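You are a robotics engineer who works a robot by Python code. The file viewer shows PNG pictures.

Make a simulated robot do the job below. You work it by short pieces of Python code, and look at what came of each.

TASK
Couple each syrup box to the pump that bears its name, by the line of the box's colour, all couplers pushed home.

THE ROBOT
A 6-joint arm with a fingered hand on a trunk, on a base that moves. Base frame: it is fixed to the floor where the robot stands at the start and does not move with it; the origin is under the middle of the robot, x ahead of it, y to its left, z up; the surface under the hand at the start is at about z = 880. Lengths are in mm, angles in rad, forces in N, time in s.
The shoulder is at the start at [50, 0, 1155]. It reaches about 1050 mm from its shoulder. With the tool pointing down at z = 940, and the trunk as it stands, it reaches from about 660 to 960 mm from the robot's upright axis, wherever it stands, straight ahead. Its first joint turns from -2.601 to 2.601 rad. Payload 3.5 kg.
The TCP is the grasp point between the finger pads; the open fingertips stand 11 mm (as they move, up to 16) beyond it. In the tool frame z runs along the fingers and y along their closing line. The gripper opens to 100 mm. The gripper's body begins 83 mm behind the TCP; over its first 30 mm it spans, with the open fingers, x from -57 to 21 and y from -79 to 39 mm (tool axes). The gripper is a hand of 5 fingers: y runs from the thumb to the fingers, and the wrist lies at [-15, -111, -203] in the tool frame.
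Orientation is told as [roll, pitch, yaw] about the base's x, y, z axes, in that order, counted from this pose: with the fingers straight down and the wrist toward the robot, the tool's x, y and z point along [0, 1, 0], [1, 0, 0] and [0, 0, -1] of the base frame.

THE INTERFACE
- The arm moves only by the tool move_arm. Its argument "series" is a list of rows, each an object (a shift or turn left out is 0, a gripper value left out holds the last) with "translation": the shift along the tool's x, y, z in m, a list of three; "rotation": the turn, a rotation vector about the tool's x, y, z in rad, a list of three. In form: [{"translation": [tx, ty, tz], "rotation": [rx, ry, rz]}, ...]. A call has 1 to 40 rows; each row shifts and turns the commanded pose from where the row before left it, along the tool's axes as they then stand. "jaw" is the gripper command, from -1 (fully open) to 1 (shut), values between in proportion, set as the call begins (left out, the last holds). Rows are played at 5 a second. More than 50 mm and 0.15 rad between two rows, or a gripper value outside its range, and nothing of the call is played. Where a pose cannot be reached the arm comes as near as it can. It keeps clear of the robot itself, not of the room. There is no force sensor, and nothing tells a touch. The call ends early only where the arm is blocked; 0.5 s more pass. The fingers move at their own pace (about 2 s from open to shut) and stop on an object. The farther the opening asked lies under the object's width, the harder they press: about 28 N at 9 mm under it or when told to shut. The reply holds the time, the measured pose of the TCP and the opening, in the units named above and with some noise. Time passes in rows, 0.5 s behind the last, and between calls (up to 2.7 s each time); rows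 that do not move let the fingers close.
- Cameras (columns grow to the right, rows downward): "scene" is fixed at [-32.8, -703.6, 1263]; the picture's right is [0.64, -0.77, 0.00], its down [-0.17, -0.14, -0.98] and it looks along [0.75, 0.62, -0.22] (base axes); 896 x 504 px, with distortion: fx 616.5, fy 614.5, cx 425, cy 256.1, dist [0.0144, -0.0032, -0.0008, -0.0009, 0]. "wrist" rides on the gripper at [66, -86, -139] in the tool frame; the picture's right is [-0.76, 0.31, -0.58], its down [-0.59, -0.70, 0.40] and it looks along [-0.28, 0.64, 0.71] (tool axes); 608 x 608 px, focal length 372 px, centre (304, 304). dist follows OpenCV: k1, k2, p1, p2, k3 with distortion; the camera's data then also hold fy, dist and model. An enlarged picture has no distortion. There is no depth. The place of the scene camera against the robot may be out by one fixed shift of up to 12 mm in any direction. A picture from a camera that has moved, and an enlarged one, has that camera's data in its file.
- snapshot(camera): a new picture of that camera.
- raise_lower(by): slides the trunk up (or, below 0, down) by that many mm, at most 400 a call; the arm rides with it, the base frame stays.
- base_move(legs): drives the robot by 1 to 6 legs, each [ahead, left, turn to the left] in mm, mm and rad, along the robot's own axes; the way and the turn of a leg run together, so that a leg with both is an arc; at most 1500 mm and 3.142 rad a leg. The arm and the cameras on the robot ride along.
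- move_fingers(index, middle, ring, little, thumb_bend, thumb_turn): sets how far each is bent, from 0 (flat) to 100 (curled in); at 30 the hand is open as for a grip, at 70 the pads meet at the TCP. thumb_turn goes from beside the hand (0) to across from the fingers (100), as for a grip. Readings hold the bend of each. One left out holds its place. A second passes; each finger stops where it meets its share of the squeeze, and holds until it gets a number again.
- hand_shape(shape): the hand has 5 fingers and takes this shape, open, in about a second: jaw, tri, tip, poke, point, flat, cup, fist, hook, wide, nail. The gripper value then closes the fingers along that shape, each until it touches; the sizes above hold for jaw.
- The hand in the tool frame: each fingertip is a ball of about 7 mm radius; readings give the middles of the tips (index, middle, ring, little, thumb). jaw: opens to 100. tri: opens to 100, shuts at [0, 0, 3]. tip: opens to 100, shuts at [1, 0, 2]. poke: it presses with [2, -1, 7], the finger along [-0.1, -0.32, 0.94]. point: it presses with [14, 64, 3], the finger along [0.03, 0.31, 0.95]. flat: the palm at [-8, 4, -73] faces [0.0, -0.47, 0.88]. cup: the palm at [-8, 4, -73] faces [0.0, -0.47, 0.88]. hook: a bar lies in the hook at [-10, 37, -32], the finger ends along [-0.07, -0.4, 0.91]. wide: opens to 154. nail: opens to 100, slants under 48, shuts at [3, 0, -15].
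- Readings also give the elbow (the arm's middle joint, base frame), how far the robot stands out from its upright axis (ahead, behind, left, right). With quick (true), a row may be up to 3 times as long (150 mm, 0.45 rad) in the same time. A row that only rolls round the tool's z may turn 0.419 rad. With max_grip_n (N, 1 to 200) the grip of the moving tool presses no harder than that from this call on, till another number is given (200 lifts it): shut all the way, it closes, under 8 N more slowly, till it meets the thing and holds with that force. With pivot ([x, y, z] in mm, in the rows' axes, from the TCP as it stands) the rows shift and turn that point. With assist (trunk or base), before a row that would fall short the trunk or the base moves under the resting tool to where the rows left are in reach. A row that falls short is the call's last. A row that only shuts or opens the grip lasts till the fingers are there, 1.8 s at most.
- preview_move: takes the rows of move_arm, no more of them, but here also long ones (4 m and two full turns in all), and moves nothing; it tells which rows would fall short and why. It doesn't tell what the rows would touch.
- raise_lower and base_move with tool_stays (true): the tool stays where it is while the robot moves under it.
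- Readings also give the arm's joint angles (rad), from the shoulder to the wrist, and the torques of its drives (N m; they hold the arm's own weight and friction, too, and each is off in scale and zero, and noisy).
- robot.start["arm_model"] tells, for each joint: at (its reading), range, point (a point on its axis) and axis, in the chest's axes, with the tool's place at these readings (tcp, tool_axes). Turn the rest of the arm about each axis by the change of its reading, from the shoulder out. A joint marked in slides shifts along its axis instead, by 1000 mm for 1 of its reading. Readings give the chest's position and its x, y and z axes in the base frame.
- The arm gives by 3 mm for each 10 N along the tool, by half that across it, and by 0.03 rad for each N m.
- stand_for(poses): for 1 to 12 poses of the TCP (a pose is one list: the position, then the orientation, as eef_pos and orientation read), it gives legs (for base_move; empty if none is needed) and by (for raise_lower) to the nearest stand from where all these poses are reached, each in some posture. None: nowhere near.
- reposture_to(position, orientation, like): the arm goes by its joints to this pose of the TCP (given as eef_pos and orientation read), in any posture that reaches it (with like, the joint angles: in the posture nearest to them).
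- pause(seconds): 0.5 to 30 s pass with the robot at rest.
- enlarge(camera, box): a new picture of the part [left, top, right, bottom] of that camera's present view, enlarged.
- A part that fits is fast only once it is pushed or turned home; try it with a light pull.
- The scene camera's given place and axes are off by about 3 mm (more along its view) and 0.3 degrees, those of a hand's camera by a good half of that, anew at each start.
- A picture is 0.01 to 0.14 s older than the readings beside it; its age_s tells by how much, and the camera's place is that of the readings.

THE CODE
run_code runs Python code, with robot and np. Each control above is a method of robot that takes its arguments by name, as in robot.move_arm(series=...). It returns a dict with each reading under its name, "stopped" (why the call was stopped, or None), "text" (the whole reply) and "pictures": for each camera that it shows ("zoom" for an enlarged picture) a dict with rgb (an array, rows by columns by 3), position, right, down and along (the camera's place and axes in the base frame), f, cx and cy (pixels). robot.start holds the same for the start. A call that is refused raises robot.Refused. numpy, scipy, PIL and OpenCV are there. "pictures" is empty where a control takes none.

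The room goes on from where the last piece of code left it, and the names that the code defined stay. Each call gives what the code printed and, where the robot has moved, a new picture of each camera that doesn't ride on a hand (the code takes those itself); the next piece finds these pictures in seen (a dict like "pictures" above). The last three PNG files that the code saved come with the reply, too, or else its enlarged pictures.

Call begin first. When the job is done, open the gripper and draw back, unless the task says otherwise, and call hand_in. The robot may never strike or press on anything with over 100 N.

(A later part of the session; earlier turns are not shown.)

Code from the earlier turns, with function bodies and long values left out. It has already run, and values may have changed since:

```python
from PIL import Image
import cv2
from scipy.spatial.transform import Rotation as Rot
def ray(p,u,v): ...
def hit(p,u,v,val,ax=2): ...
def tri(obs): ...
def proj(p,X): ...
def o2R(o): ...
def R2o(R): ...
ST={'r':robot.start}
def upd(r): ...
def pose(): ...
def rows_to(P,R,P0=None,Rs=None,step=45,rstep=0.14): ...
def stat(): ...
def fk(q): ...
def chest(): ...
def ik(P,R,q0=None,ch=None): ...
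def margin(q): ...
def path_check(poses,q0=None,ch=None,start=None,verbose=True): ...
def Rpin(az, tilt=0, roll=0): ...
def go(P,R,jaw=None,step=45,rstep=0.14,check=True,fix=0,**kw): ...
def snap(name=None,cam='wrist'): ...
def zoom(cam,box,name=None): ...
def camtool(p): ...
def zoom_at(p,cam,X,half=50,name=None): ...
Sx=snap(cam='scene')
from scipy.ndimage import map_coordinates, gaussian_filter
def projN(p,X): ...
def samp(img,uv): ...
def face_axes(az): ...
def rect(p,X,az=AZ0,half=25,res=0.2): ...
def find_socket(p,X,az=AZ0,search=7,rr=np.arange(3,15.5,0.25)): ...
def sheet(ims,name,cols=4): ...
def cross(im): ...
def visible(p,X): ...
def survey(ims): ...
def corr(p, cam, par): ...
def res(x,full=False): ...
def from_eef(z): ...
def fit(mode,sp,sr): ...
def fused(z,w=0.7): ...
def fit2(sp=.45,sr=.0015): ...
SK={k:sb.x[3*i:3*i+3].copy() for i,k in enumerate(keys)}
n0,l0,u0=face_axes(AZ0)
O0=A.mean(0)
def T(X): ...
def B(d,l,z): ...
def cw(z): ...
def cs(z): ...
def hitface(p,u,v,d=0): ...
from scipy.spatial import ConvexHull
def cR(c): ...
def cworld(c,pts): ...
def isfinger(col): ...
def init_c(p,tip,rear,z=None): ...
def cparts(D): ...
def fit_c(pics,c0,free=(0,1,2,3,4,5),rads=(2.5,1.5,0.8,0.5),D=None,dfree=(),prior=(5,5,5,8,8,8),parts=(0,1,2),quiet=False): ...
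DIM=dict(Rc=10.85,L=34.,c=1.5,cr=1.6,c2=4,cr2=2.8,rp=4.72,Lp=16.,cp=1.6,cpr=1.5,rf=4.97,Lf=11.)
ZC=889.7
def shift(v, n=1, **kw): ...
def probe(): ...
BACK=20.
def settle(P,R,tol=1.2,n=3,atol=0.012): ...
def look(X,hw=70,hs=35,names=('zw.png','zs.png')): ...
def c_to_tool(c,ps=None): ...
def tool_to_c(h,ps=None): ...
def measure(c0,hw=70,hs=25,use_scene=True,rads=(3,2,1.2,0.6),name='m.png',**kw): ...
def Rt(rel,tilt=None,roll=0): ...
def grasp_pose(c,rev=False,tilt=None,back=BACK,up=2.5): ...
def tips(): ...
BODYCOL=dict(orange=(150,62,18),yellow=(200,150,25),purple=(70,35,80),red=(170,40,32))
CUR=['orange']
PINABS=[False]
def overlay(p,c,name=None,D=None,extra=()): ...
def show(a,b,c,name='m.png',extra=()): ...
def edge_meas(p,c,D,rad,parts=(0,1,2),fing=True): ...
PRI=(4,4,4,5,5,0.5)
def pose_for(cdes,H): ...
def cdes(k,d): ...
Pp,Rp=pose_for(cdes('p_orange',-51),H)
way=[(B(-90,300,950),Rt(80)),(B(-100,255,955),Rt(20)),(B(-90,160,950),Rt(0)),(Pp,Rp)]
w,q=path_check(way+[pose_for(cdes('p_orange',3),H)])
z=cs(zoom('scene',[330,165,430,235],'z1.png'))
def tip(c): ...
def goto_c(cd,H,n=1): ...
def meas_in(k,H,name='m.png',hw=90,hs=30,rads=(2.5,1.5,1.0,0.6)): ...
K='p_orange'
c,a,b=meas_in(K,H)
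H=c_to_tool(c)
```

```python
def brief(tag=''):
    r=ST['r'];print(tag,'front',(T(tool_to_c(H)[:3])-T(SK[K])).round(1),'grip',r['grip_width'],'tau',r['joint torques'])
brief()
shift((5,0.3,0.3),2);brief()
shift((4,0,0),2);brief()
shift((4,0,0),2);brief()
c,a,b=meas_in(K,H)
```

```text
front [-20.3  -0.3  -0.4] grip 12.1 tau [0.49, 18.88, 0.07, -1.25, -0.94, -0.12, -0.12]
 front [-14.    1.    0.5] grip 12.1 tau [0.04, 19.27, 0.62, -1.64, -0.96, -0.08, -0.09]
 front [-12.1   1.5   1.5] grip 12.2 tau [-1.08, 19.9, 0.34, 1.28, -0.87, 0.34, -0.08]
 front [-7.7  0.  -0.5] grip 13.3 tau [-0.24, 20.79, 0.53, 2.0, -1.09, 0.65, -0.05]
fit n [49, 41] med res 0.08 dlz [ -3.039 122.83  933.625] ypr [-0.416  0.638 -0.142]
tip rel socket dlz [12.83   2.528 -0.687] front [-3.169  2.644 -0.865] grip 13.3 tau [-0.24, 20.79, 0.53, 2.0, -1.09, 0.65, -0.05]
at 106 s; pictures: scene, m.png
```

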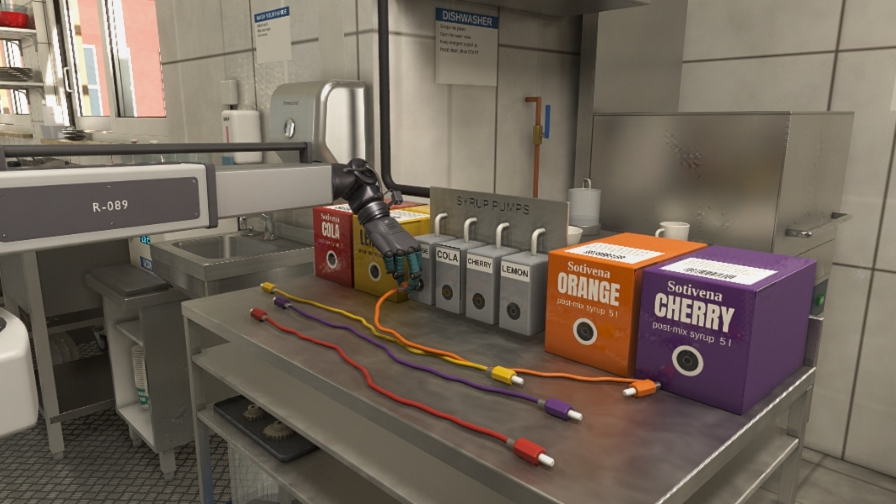

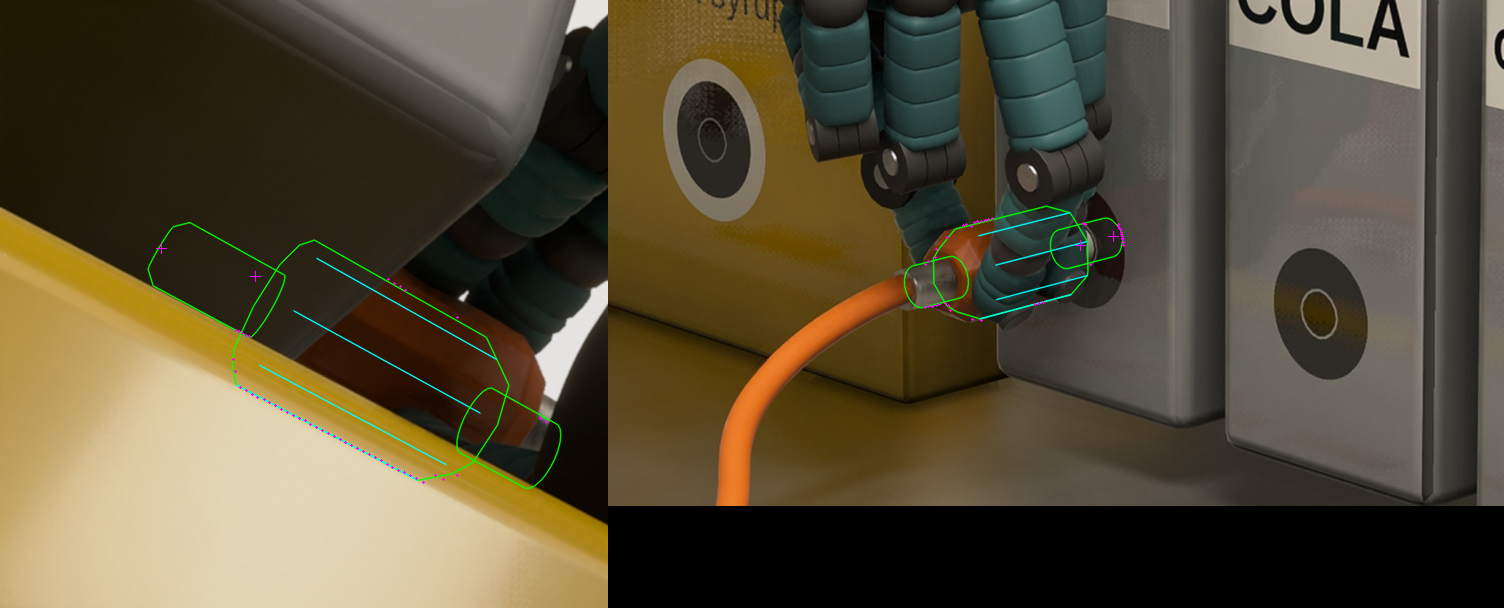

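```python
for i in range(3):
    shift((3.5,0,0),2);brief()
c=tool_to_c(H);a,b=look(cworld(c,np.array([[-10.,0,0]]))[0],90,25,names=(None,None));show(a,b,cdes(K,0))
```

```text
front [-5.3 -0.3  0.9] grip 13.2 tau [-0.65, 21.38, 0.36, 5.8, -1.12, 1.44, 0.05]
 front [-3.3  0.2  0.1] grip 13.2 tau [-0.85, 22.53, 0.47, 9.76, -1.25, 2.53, 0.22]
 front [-0.4  0.   1.5] grip 13.2 tau [-0.95, 22.59, 0.37, 8.23, -1.21, 2.41, 0.17]
at 108 s; pictures: scene, m.png
```

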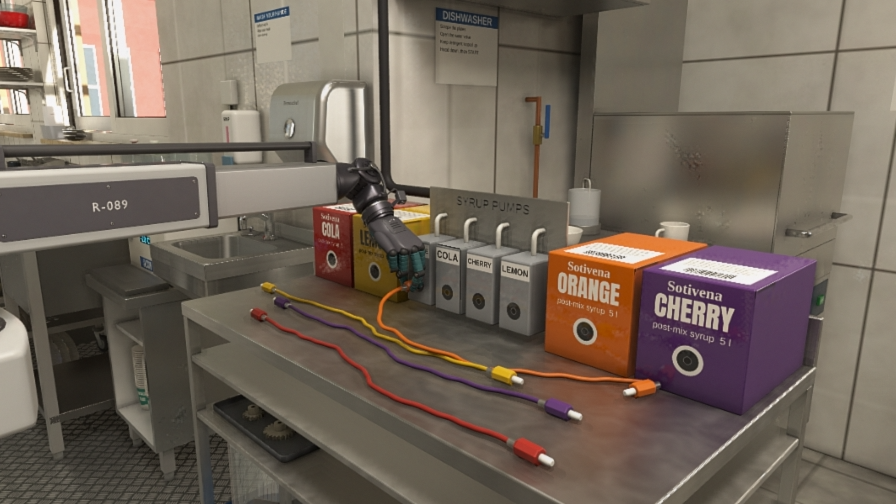

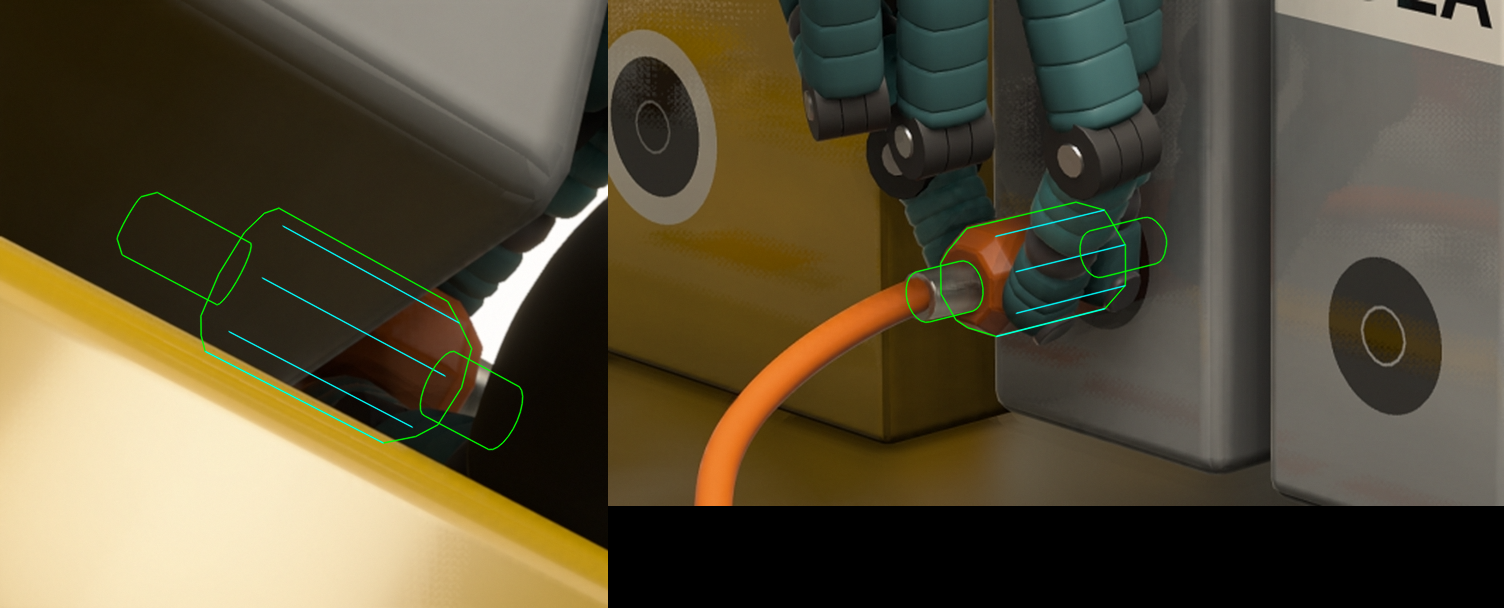

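```python
for i in range(2):
    shift((2.5,0,0),2);brief()
def seat_err(k,name=None,rads=(2,1.2,0.7),hs=25):
    c0=cdes(k,0);b=cs(zoom_at(cs(Sx),'scene',SK[k]-20*n0,half=hs))
    best=None
    c=fit_c([b],c0,free=(0,1,2),rads=rads,parts=(0,2),prior=(3,3,3,1,1,1),quiet=True)
    # slide the result along the view ray onto the socket axis
    r=c[:3]-b['position'];r/=np.linalg.norm(r);e=c[:3]-SK[k];e=e-r*(e@l0)/(r@l0)
    print(k,'gap along axis %.2f  dz %.2f'%(-e@n0,e[2]))
    if name: overlay(b,c,name)
    return b,c
seat_err(K)
for i in range(4):
    shift((-3,0,0),2);brief()
b,c=seat_err(K,'m.png')
```

```text
front [1.6 1.1 0.3] grip 13.1 tau [-1.03, 23.79, 0.48, 12.33, -1.29, 3.45, 0.35]
 front [ 0.7 -0.1  0.7] grip 11.6 tau [-1.91, 24.94, 0.57, 16.81, -1.36, 4.43, 0.41]
p_orange gap along axis 0.09  dz 0.29
 front [1.  0.1 0.6] grip 12.0 tau [-1.87, 23.45, 0.84, 7.7, -1.06, 2.07, 0.17]
 front [0.3 0.  0.6] grip 12.0 tau [-0.09, 21.27, 0.26, 2.05, -0.87, 0.7, -0.07]
 front [1.7 0.7 1.4] grip 12.3 tau [-0.36, 17.91, 0.84, -5.98, -0.62, -1.23, -0.23]
 front [-0.8  1.9  0.6] grip 12.0 tau [-0.14, 17.97, 0.24, -9.53, -0.48, -2.44, -0.46]
p_orange gap along axis 0.90  dz 0.14
at 112 s; pictures: scene, m.png
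```

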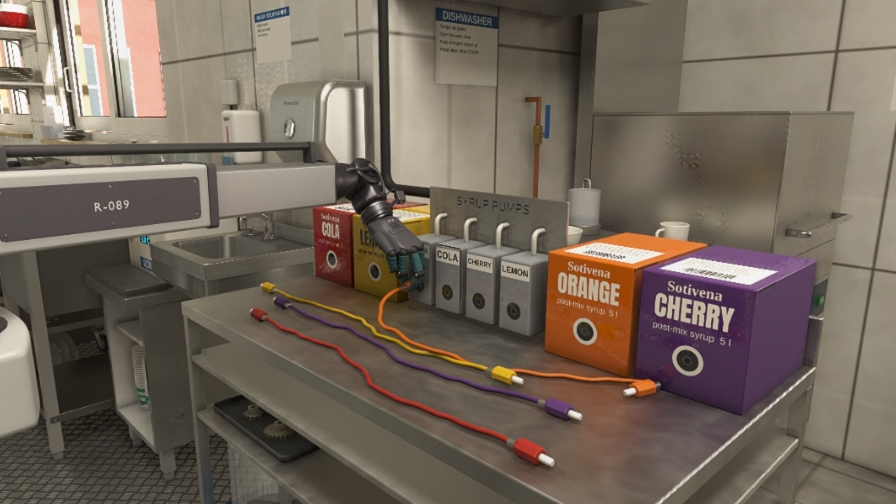

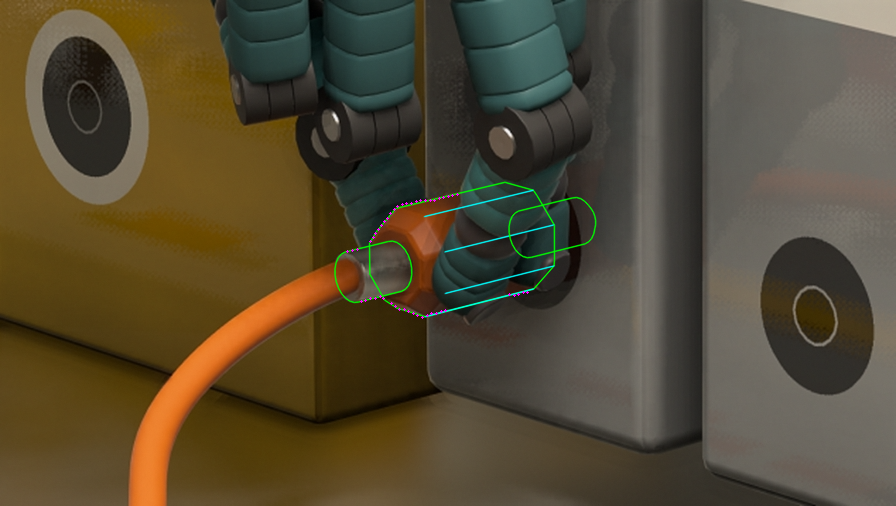

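```python
shift((11,0,0),4);brief();seat_err(K)
shift((-4.5,0,0),2);brief()
upd(robot.move_arm(series=[{}],jaw=0.25));stat()
shift((-6,0,12),2);shift((-35,0,45),3)
b,c=seat_err(K,'m.png',hs=18)
p=snap('w.png')
```

```text
front [1.9 0.  0.5] grip 12.0 tau [-1.39, 22.69, 0.23, 9.81, -1.12, 2.74, 0.19]
p_orange gap along axis -0.06  dz 0.58
 front [ 1.4 -0.6  0.6] grip 12.0 tau [-2.44, 20.55, 0.5, 1.78, -0.46, 0.77, -0.1]
pos [841.3, 63.6, 939.7] ori [0.122, -0.01, -1.745] grip 38.4 q [-0.075, 1.548, 0.0, 0.244, -0.663, -1.607, 1.854] t 115.4
p_orange gap along axis -0.40  dz 0.20
at 117 s; pictures: scene, m.png, w.png
```

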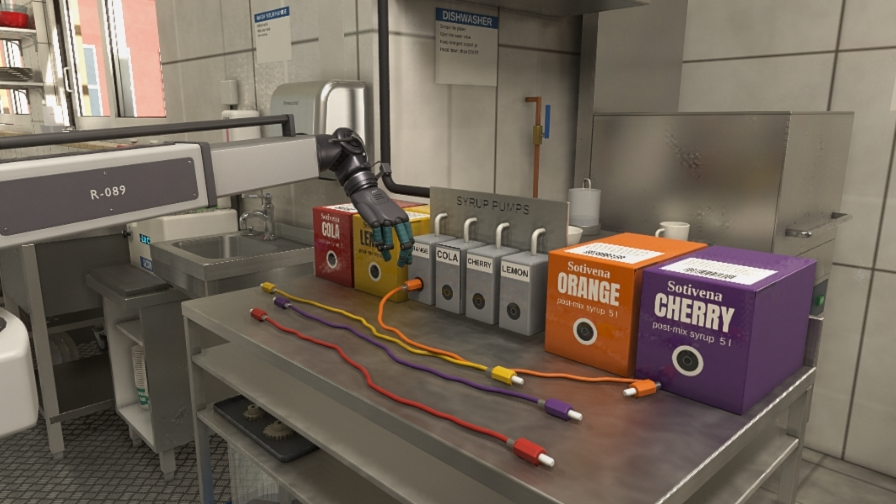

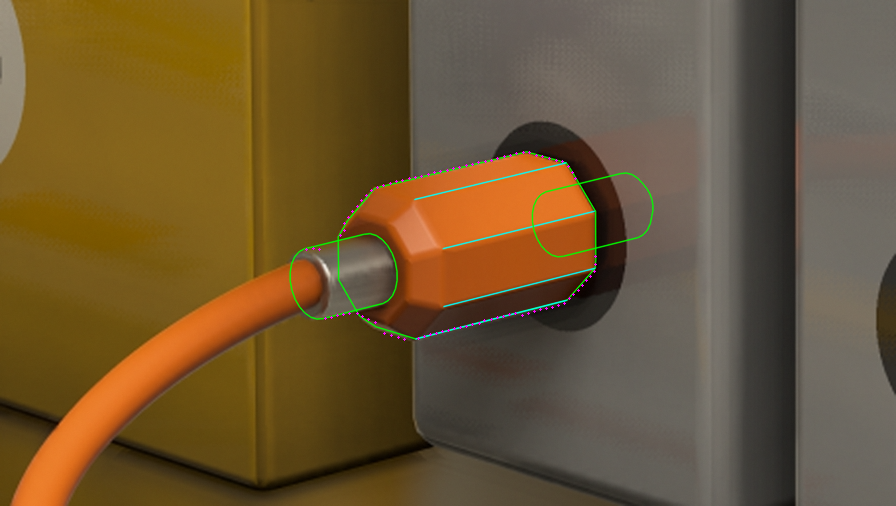

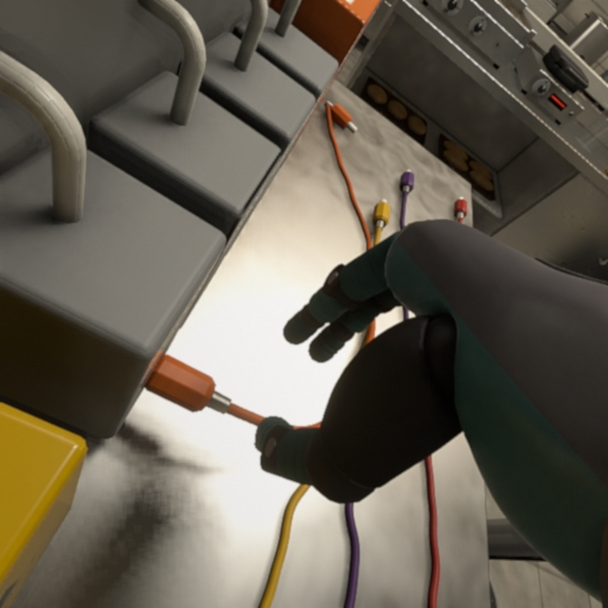

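```python
def topview(pics,name='top.png',z=883.5,s=1.3,dr=(-360,20),lr=(-540,540)):
    dd=np.arange(dr[1],dr[0],-1/s);ll=np.arange(lr[1],lr[0],-1/s)
    G=O0+dd[:,None,None]*n0+ll[None,:,None]*l0+z*u0
    out=np.zeros(G.shape,np.uint8);best=np.zeros(G.shape[:2])
    for p in pics:
        uv=projN(p,G);Hh,Ww=p['rgb'].shape[:2];dv=G-p['position'];dist=np.linalg.norm(dv,axis=-1)
        ok=(uv[...,0]>0)&(uv[...,0]<Ww-1)&(uv[...,1]>0)&(uv[...,1]<Hh-1)&(dv@p['along']>0)
        if Ww==608 and p['f']<380: ok&=~((uv[...,0]>250)&(uv[...,1]>215)&((uv[...,1]<505)|(uv[...,0]>465)))
        sc=ok*abs(dv[...,2])/dist**2
        m=sc>best;best[m]=sc[m]
        im=cv2.remap(p['rgb'],uv[...,0].astype(np.float32),uv[...,1].astype(np.float32),cv2.INTER_LINEAR);out[m]=im[m]
    for l in range(-500,501,100):
        x=int((lr[1]-l)*s);out[::4,x]=(0,255,255);cv2.putText(out,str(l),(x+2,12),0,0.45,(0,255,255),1)
    for d in range(-300,1,100):
        y=int((dr[1]-d)*s);out[y,::4]=(0,255,255);cv2.putText(out,str(d),(2,y-2),0,0.45,(0,255,255),1)
    for k,X in SK.items(): cv2.circle(out,(int((lr[1]-T(X)[1])*s),int(dr[1]*s)),5,(255,255,255),1)
    Image.fromarray(out).save(name)
def scenetop(extra=(),name='top.png'):
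    A=cs(zoom('scene',[170,240,450,420]));Bb=cs(zoom('scene',[330,290,730,504]))
    topview([A,Bb]+list(extra),name)
def moveto(way,**kw):
    w,q=path_check(way,verbose=False)
    if w<0.02: path_check(way);raise RuntimeError('margin')
    for P,R in way:
        r=go(P,R,**kw)
        if r.get('stopped'): raise RuntimeError('stopped')
moveto([(B(-110,60,1060),Rt(0,15)),(B(-120,-250,1040),Rt(0,20))])
upd(robot.pause(seconds=0.5));pA=cw(snap('w.png'))
scenetop([pA])
```

```text
at 121 s; pictures: scene, w.png, top.png
```

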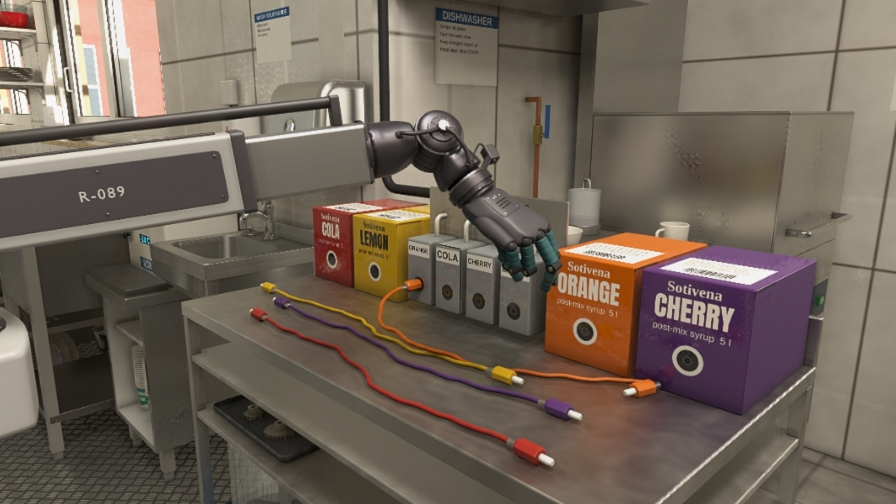

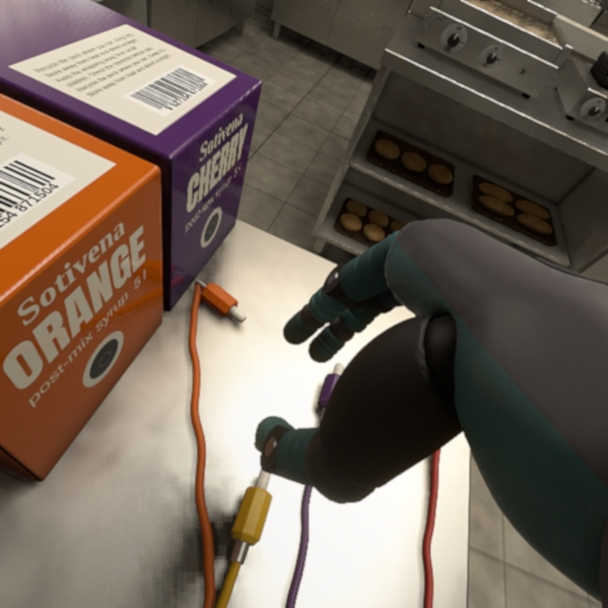

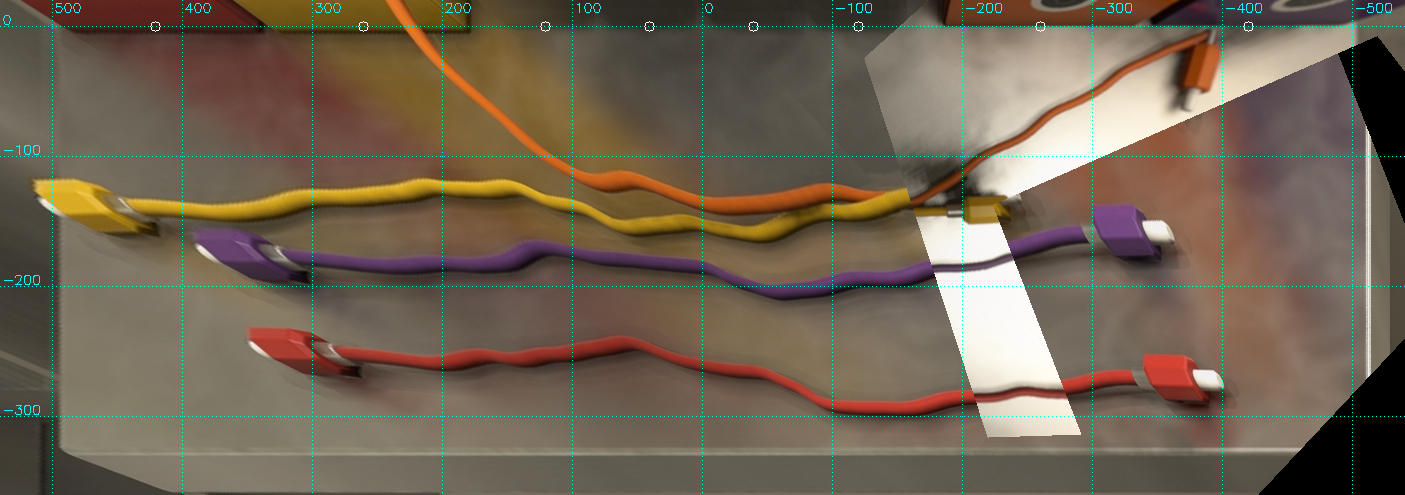

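```python
SPH=[((70,-95,-150),22),((66,-86,-139),10),((-15,-111,-203),58),((-15,-72,-150),42),((-15,-45,-112),38),((-20,-5,-85),38),((-20,20,-60),30),((9,30,-25),11),((0,-38,-30),13)]
OB=[([0,185,0],[250,495,1050]),([0,-495,0],[250,-185,1050]),([0,-152,0],[76,152,1023]),([45,-130,0],[76,130,1070]),([76,-166,0],[90,166,1120])]
def clear(P,R):
    m=(1e9,)
    for i,(s,r) in enumerate(SPH):
        X=T(P+R@np.array(s,float))
        for lo,hi in OB:
            m=min(m,(round(float(np.linalg.norm(X-np.clip(X,lo,hi))-r),1),i))
    return m
def clear_path(way):
    P0,Rs=pose();m=(1e9,)
    for P,R in way:
        rv=Rot.from_matrix(Rs.T@R).as_rotvec()
        for t in np.linspace(0.05,1,20): m=min(m,clear(P0+(P-P0)*t,Rs@Rot.from_rotvec(rv*t).as_matrix()))
        P0,Rs=P,R
    return m
def moveto(way,minclear=8,**kw):
    w,q=path_check(way,verbose=False);cl=clear_path(way)
    if w<0.02 or cl[0]<minclear: path_check(way);raise RuntimeError('margin %s %s'%(w,cl))
    for P,R in way:
        r=go(P,R,**kw)
        if r.get('stopped'): raise RuntimeError('stopped')
def mk(d,l,yaw): return np.r_[B(d,l,ZC),yaw,0,0]
def meas_table(c0,hw=80,hs=25,rads=(5,3,2,1.2,0.6),scene=True):
    a,b=look(cworld(c0,np.array([[-12.,0,0]]))[0],hw,hs,names=(None,None))
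    c=fit_c([a,b] if scene else [a],c0,free=(0,1,3),rads=rads,prior=(10,10,10,20,5,5));show(a,b,c);return c,a,b
CUR[0]='yellow'
c0=init_c(cs(snap(cam='scene')),(522,382),(488,369));print(T(c0[:3]),c0[3])
moveto([(B(-150,-250,1020),Rt(45)),(B(-160,-225,965),Rt(90))])
upd(robot.pause(seconds=0.5))
cYR,a,b=meas_table(c0);snap('w.png')
```

```text
[-137.915 -233.329  889.7  ] -89.76512772417153
off [-1.712  1.31   2.1  ] 0.005649999535864974
fit n [182, 163] med res 0.12 dlz [-139.262 -233.814  889.7  ] ypr [-87.153   0.      0.   ]
at 125 s; pictures: scene, m.png, w.png
```

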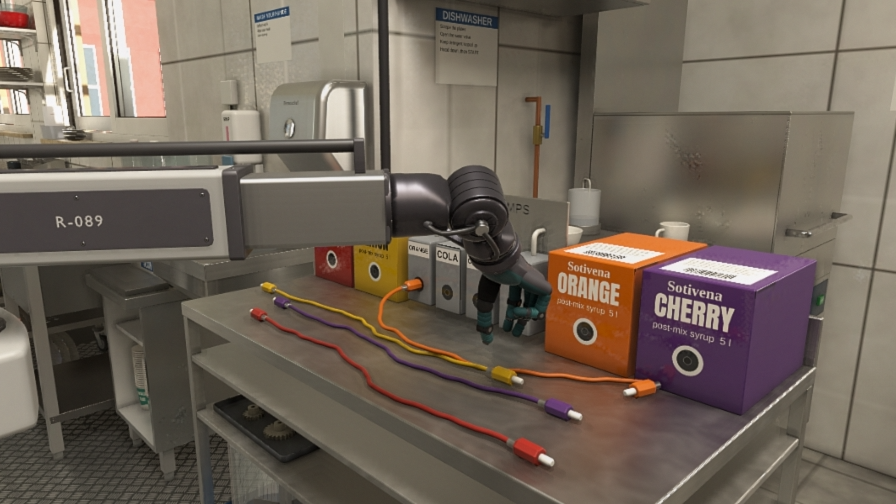

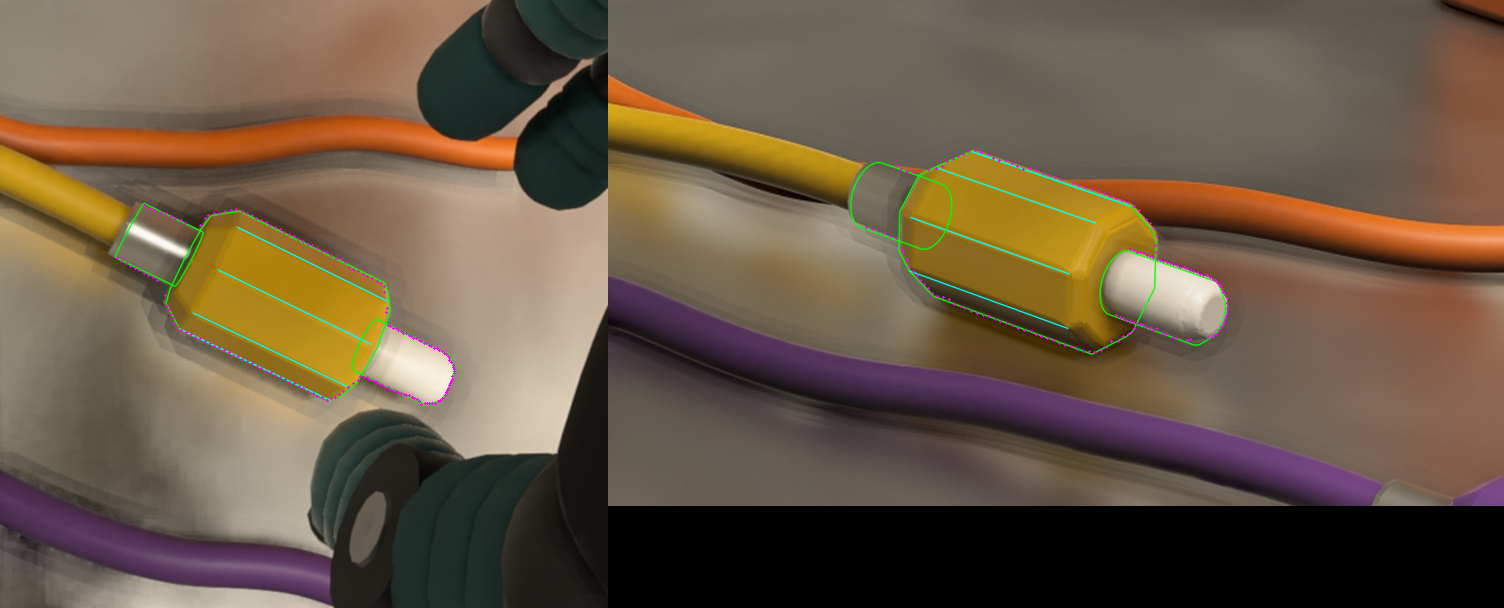

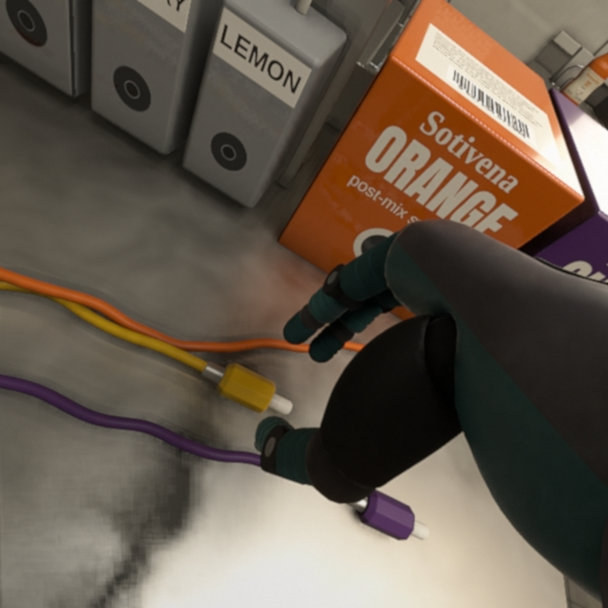

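```python
print([T(hit(a,u,v,883.3)) for u,v in [(200,147),(280,140),(360,133),(440,140)]])
def pick(c,rev=False,tilt=None,back=BACK,up=2.5,jaw=0.25,force=20,lift=22,close=True):
    global H
    P,R=grasp_pose(c,rev,tilt,back,up)
    print('clear at grasp',clear(P,R))
    moveto([(P+[0,0,26],R)],jaw=jaw,step=25)
    settle(P+[0,0,26],R,tol=1.3)
    if clear(P,R)[0]<3: raise RuntimeError('tight')
    go(P+[0,0,4],R,step=10);e=T(P)-T(pose()[0]);t0=ST['r']['joint torques'][1]
    shift((e[0]*0.7,e[1]*0.7,np.clip(e[2],-6,-2)-1.0),2);tips();print('dtau',round(ST['r']['joint torques'][1]-t0,1),'err',T(pose()[0])-T(P))
    H=c_to_tool(c,(P,R))
    if not close: return
    grip(force,lift)
def grip(force=20,lift=22):
    upd(robot.move_arm(series=[{}],jaw=1,max_grip_n=force));upd(robot.pause(seconds=1));tips()
    if lift: shift((0,0,lift),3);tips()
pick(cYR,rev=True,back=16,jaw=0.4,close=False)
a,b=look(cYR[:3],hw=100,hs=30)
```

```text
[array([-117.89 , -192.543,  883.3  ]), array([-108.381, -204.875,  883.3  ]), array([ -98.26, -218.  ,  883.3 ]), array([ -90.377, -233.127,  883.3  ])]
clear at grasp (88.6, 6)
at [-140.183 -217.757  918.9  ] err [-0.126  0.077  0.7  ] ang 0.005
tips dlz [[-119.4, -206.9, 891.1], [-118.8, -223.7, 888.1], [-164.9, -219.2, 890.9]] grip 29.1
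dtau -5.0 err [-1.416 -0.083  1.7  ]
at 130 s; pictures: scene, zw.png, zs.png
```

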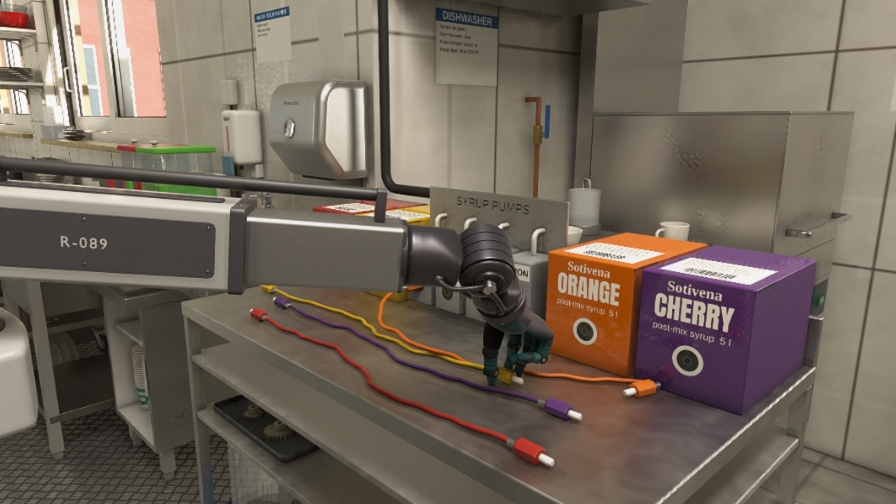

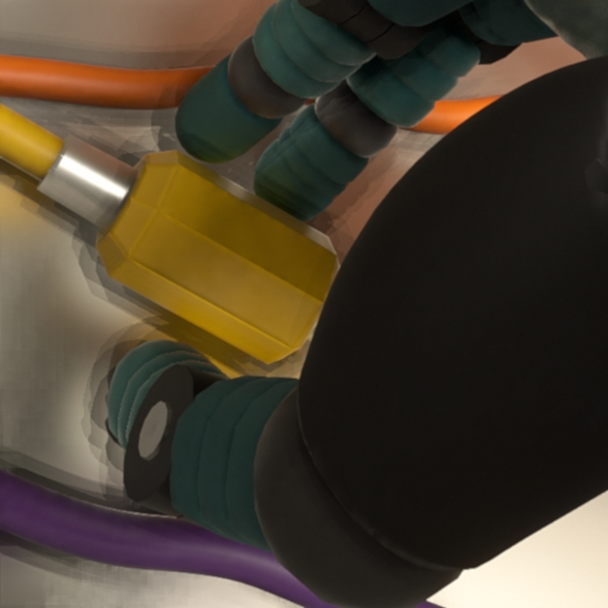

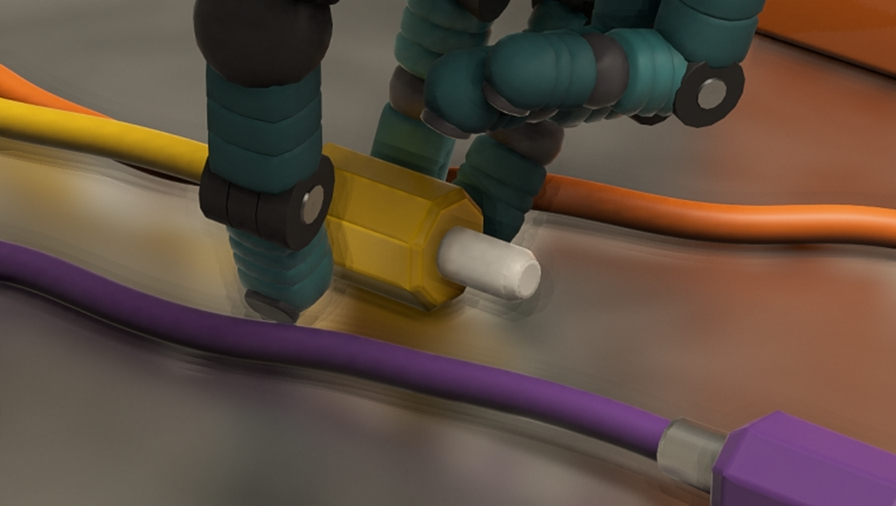

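```python
shift((0,0,10),1)
pick(cYR,rev=True,tilt=-10,back=16,jaw=0.4,up=2.0,lift=25)
def cpose(d,l,z,yaw,H): return pose_for(np.r_[B(d,l,z),yaw,0,0],H)
print(tool_to_c(H)[3:])
way=[cpose(-105,-205,920,-50,H),cpose(-62,-168,915,0,H),cpose(-62,-168,ZC+1.5,0,H)]
print(clear_path(way),path_check(way))
```

```text
clear at grasp (89.6, 6)
at [-140.803 -217.632  917.7  ] err [-0.746  0.202  0.   ] ang 0.007
tips dlz [[-118.4, -208.6, 887.2], [-117.8, -225.9, 891.3], [-163.9, -220.7, 890.4]] grip 29.1
dtau -5.9 err [-0.474 -0.369  1.5  ]
tips dlz [[-128.5, -209.3, 887.8], [-127.1, -226.5, 891.0], [-155.8, -219.5, 889.9]] grip 11.5
tips dlz [[-128.2, -210.1, 912.4], [-128.4, -227.2, 914.8], [-158.7, -219.9, 913.4]] grip 11.1
[-86.824   0.371  -0.172]
[ 706.088 -233.942  922.   ] q [ 0.68   1.524  0.     0.166  0.602 -1.209 -1.442] margin 0.60 minq5 0.96
[ 746.135 -213.977  917.   ] q [ 0.634  1.525  0.     0.281  0.641 -1.709 -2.111] margin 0.25 minq5 1.31
[ 746.135 -213.977  893.2  ] q [ 0.634  1.494  0.     0.282  0.639 -1.684 -2.13 ] margin 0.25 minq5 1.68
(36.0, 5) (np.float64(0.24750566666239565), array([ 0.634,  1.494,  0.   ,  0.282,  0.639, -1.684, -2.13 ]))
at 138 s; pictures: scene
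```

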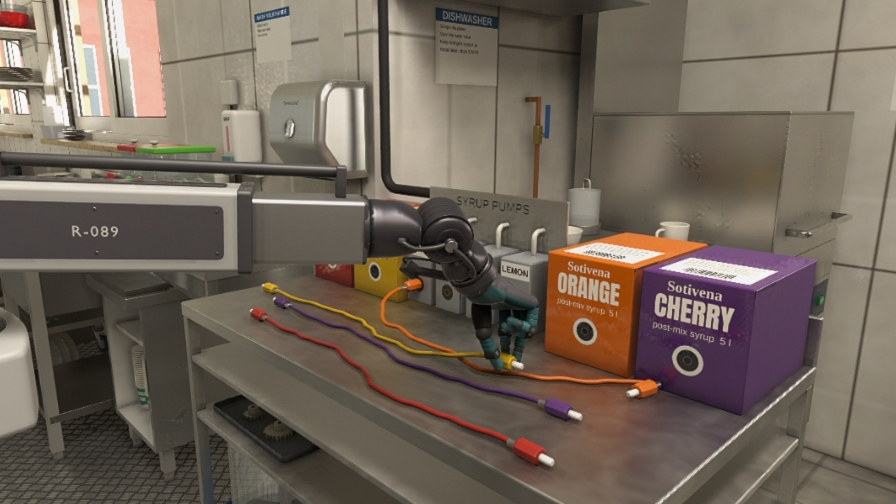

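```python
zoom('scene',[370,280,600,410],'z1.png');snap('w.png')
```

```text
at 138 s; pictures: z1.png, w.png
```

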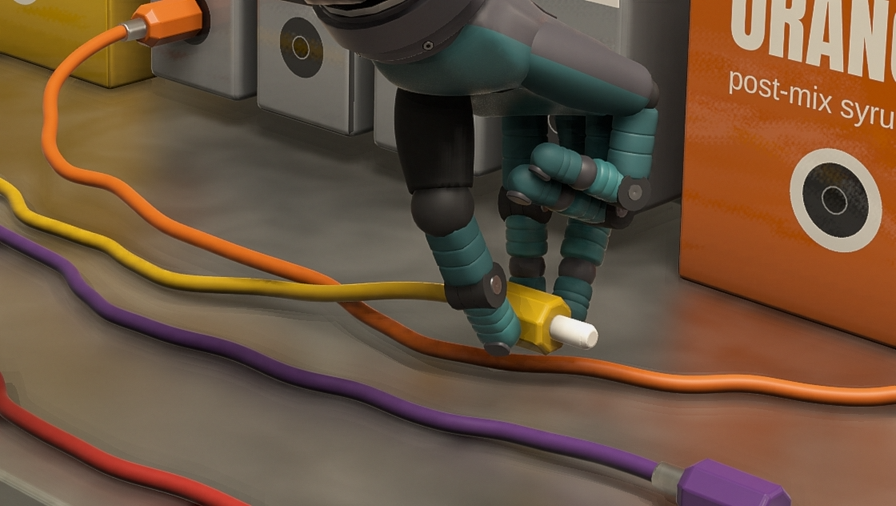

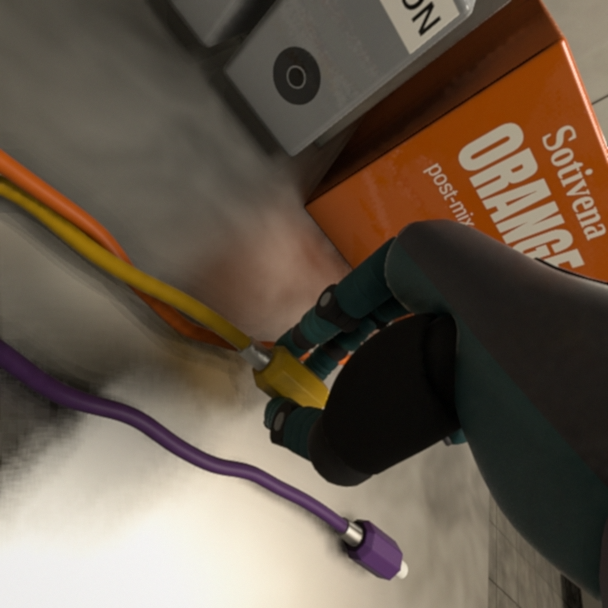

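```python
moveto(way[:2],step=20,rstep=0.1);tips()
moveto(way[2:],step=8);tips()
cE=tool_to_c(H)
upd(robot.move_arm(series=[{}],jaw=0.35));shift((0,0,50),3)
cE[2]=ZC;cE[4:]=0
cYR,a,b=meas_table(cE)
scenetop()
```

```text
tips dlz [[-85.2, -156.1, 911.7], [-66.6, -156.2, 914.7], [-77.9, -185.6, 913.1]] grip 11.5
tips dlz [[-86.0, -153.6, 888.7], [-67.7, -153.6, 891.0], [-77.1, -183.0, 890.2]] grip 11.4
fit n [4, 6] med res 0.05 dlz [ -43.484 -175.115  889.7  ] ypr [17.981  0.     0.   ]
at 147 s; pictures: scene, m.png, top.png
```

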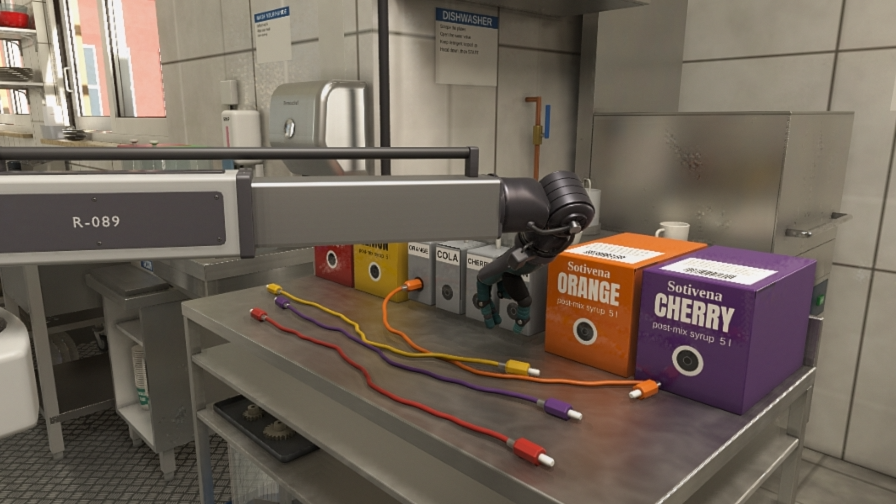

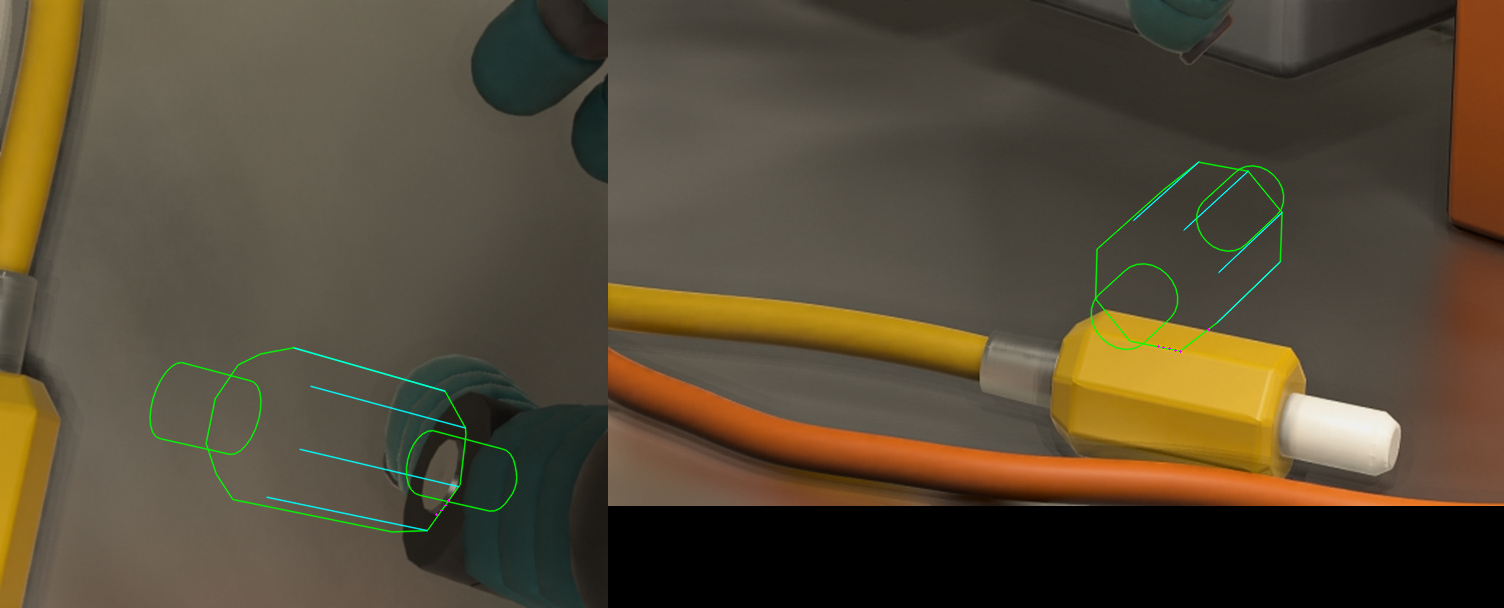

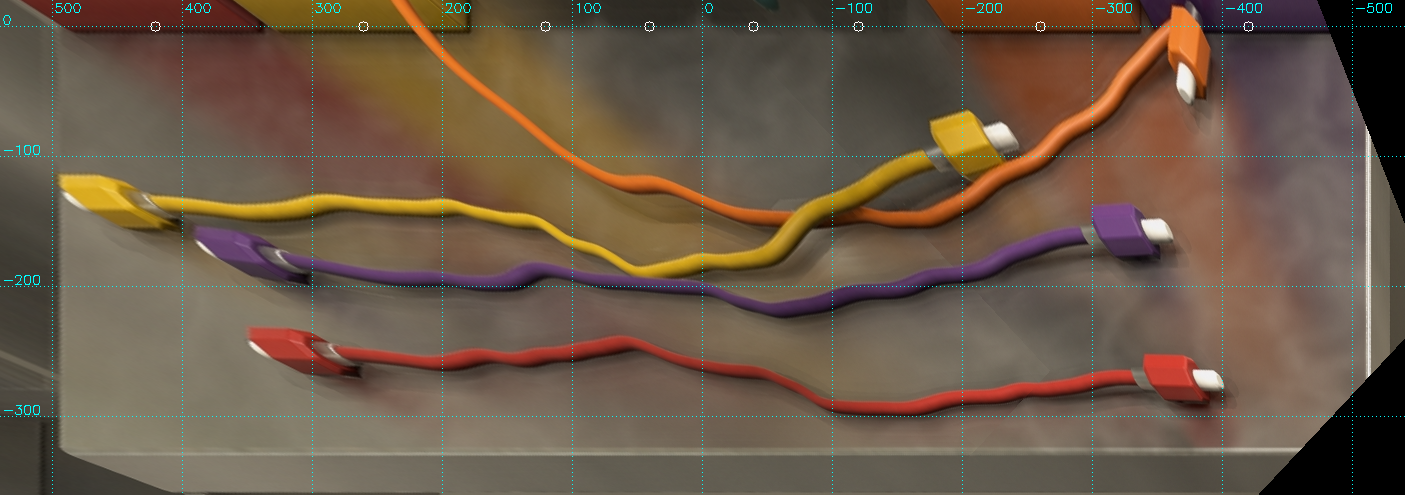

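```python
Hn=(np.array([19.9,-2.0,7.0]),np.array([[np.cos(.1745),0,np.sin(.1745)],[0,-1,0],[np.sin(.1745),0,-np.cos(.1745)]]))
def feas(bd,bl,dz,pickc,k):
    ch=(B(bd,bl,1155+dz),np.eye(3))
    s=pose_for(cdes(k,3),Hn);q,_=ik(*s,[0,1.55,0,.2,-.65,-1.5,1.9],ch)
    w,q=path_check([(s[0]-60*n0+[0,0,30],s[1]),grasp_pose(pickc)],q0=q,ch=ch,start=s,verbose=False)
    return round(float(min(w,margin(ik(*s,[0,1.55,0,.2,-.65,-1.5,1.9],ch)[0]))),2)
print(T(np.r_[ST['r']['robot x, y, heading'][:2],0]))
for pc,k in [(mk(-235,-235,-100),'p_lemon'),(mk(-200,-410,-95),'b_orange'),(mk(-200,-350,-95),'b_cherry'),(mk(-275,-200,-90),'p_cola')]:
    print(k,clear(*grasp_pose(pc)))
    for bd in (-840,-780): print(bd,[(bl,feas(bd,bl,55,pc,k)) for bl in (-100,0,90,180,270)])
```

```text
[-810.903   85.379    0.   ]
p_lemon (62.2, 2)
-840 [(-100, -0.22), (0, -0.06), (90, 0.0), (180, 0.03), (270, -0.08)]
-780 [(-100, -0.21), (0, -0.04), (90, 0.02), (180, 0.05), (270, 0.08)]
b_orange (34.2, 2)
-840 [(-100, 0.01), (0, 0.04), (90, -0.16), (180, -0.42), (270, -0.7)]
-780 [(-100, 0.03), (0, 0.07), (90, 0.08), (180, -0.19), (270, -0.48)]
b_cherry (34.2, 2)
-840 [(-100, -0.01), (0, 0.02), (90, -0.1), (180, -0.34), (270, -0.61)]
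-780 [(-100, 0.01), (0, 0.05), (90, 0.08), (180, -0.1), (270, -0.38)]
p_cola (119.0, 2)
-840 [(-100, -0.11), (0, 0.02), (90, 0.06), (180, 0.1), (270, 0.13)]
-780 [(-100, -0.11), (0, 0.05), (90, 0.08), (180, 0.13), (270, 0.17)]
at 147 s; pictures: none, as the robot has not moved
```

```python
def feas(bd,bl,dz,pickc,k,v=False):
    ch=(B(bd,bl,1155+dz),np.eye(3))
    s=pose_for(cdes(k,3),Hn);q0,_=ik(*s,[0,1.55,0,.2,-.65,-1.5,1.9],ch)
    w,q=path_check([(s[0]-60*n0+[0,0,30],s[1]),grasp_pose(pickc)],q0=q0,ch=ch,start=s,verbose=False)
    if v: print(q0,q)
    return round(float(min(w,margin(q0))),2)
for pc,k in [(mk(-235,-235,-95),'p_lemon'),(mk(-200,-410,-95),'b_orange'),(mk(-200,-350,-90),'b_cherry')]:
    print(k);feas(-740,120,55,pc,k,True)
    for bd in (-740,-700): print(bd,[(bl,feas(bd,bl,55,pc,k)) for bl in (60,120,180,240)])
```

```text
p_lemon
[ 0.341  1.454  0.     0.161 -0.639 -1.208  1.571] [ 0.609  1.386  0.     0.177 -0.395 -1.926  2.767]
-740 [(60, 0.06), (120, 0.08), (180, 0.1), (240, 0.13)]
-700 [(60, 0.08), (120, 0.1), (180, 0.13), (240, 0.15)]
b_orange
[ 0.543  1.462  0.     0.205 -0.586 -1.098  1.386] [ 0.789  1.416  0.     0.301 -0.485 -1.877  2.583]
-740 [(60, 0.11), (120, 0.13), (180, -0.03), (240, -0.24)]
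-700 [(60, 0.13), (120, 0.15), (180, 0.11), (240, -0.1)]
b_cherry
[ 0.737  1.473  0.     0.284 -0.509 -1.007  1.19 ] [ 0.718  1.406  0.     0.255 -0.49  -1.861  2.573]
-740 [(60, 0.12), (120, 0.15), (180, 0.06), (240, -0.13)]
-700 [(60, 0.14), (120, 0.17), (180, 0.19), (240, 0.01)]
at 147 s; pictures: none, as the robot has not moved
```

```python
def find_c(tipuv,rearuv):
    c0=init_c(cs(snap(cam='scene')),tipuv,rearuv);print('init',T(c0[:3]),c0[3]);return c0
c0=find_c((539,374),(499,364))
moveto([(B(-115,-205,965),Rt(105,-5))]);upd(robot.pause(seconds=0.5))
cYR,a,b=meas_table(c0)
```

```text
init [-100.971 -233.243  889.7  ] -77.8354474058872
fit n [73, 170] med res 0.13 dlz [ -99.783 -231.633  889.7  ] ypr [-72.724   0.      0.   ]
at 150 s; pictures: scene, m.png
```

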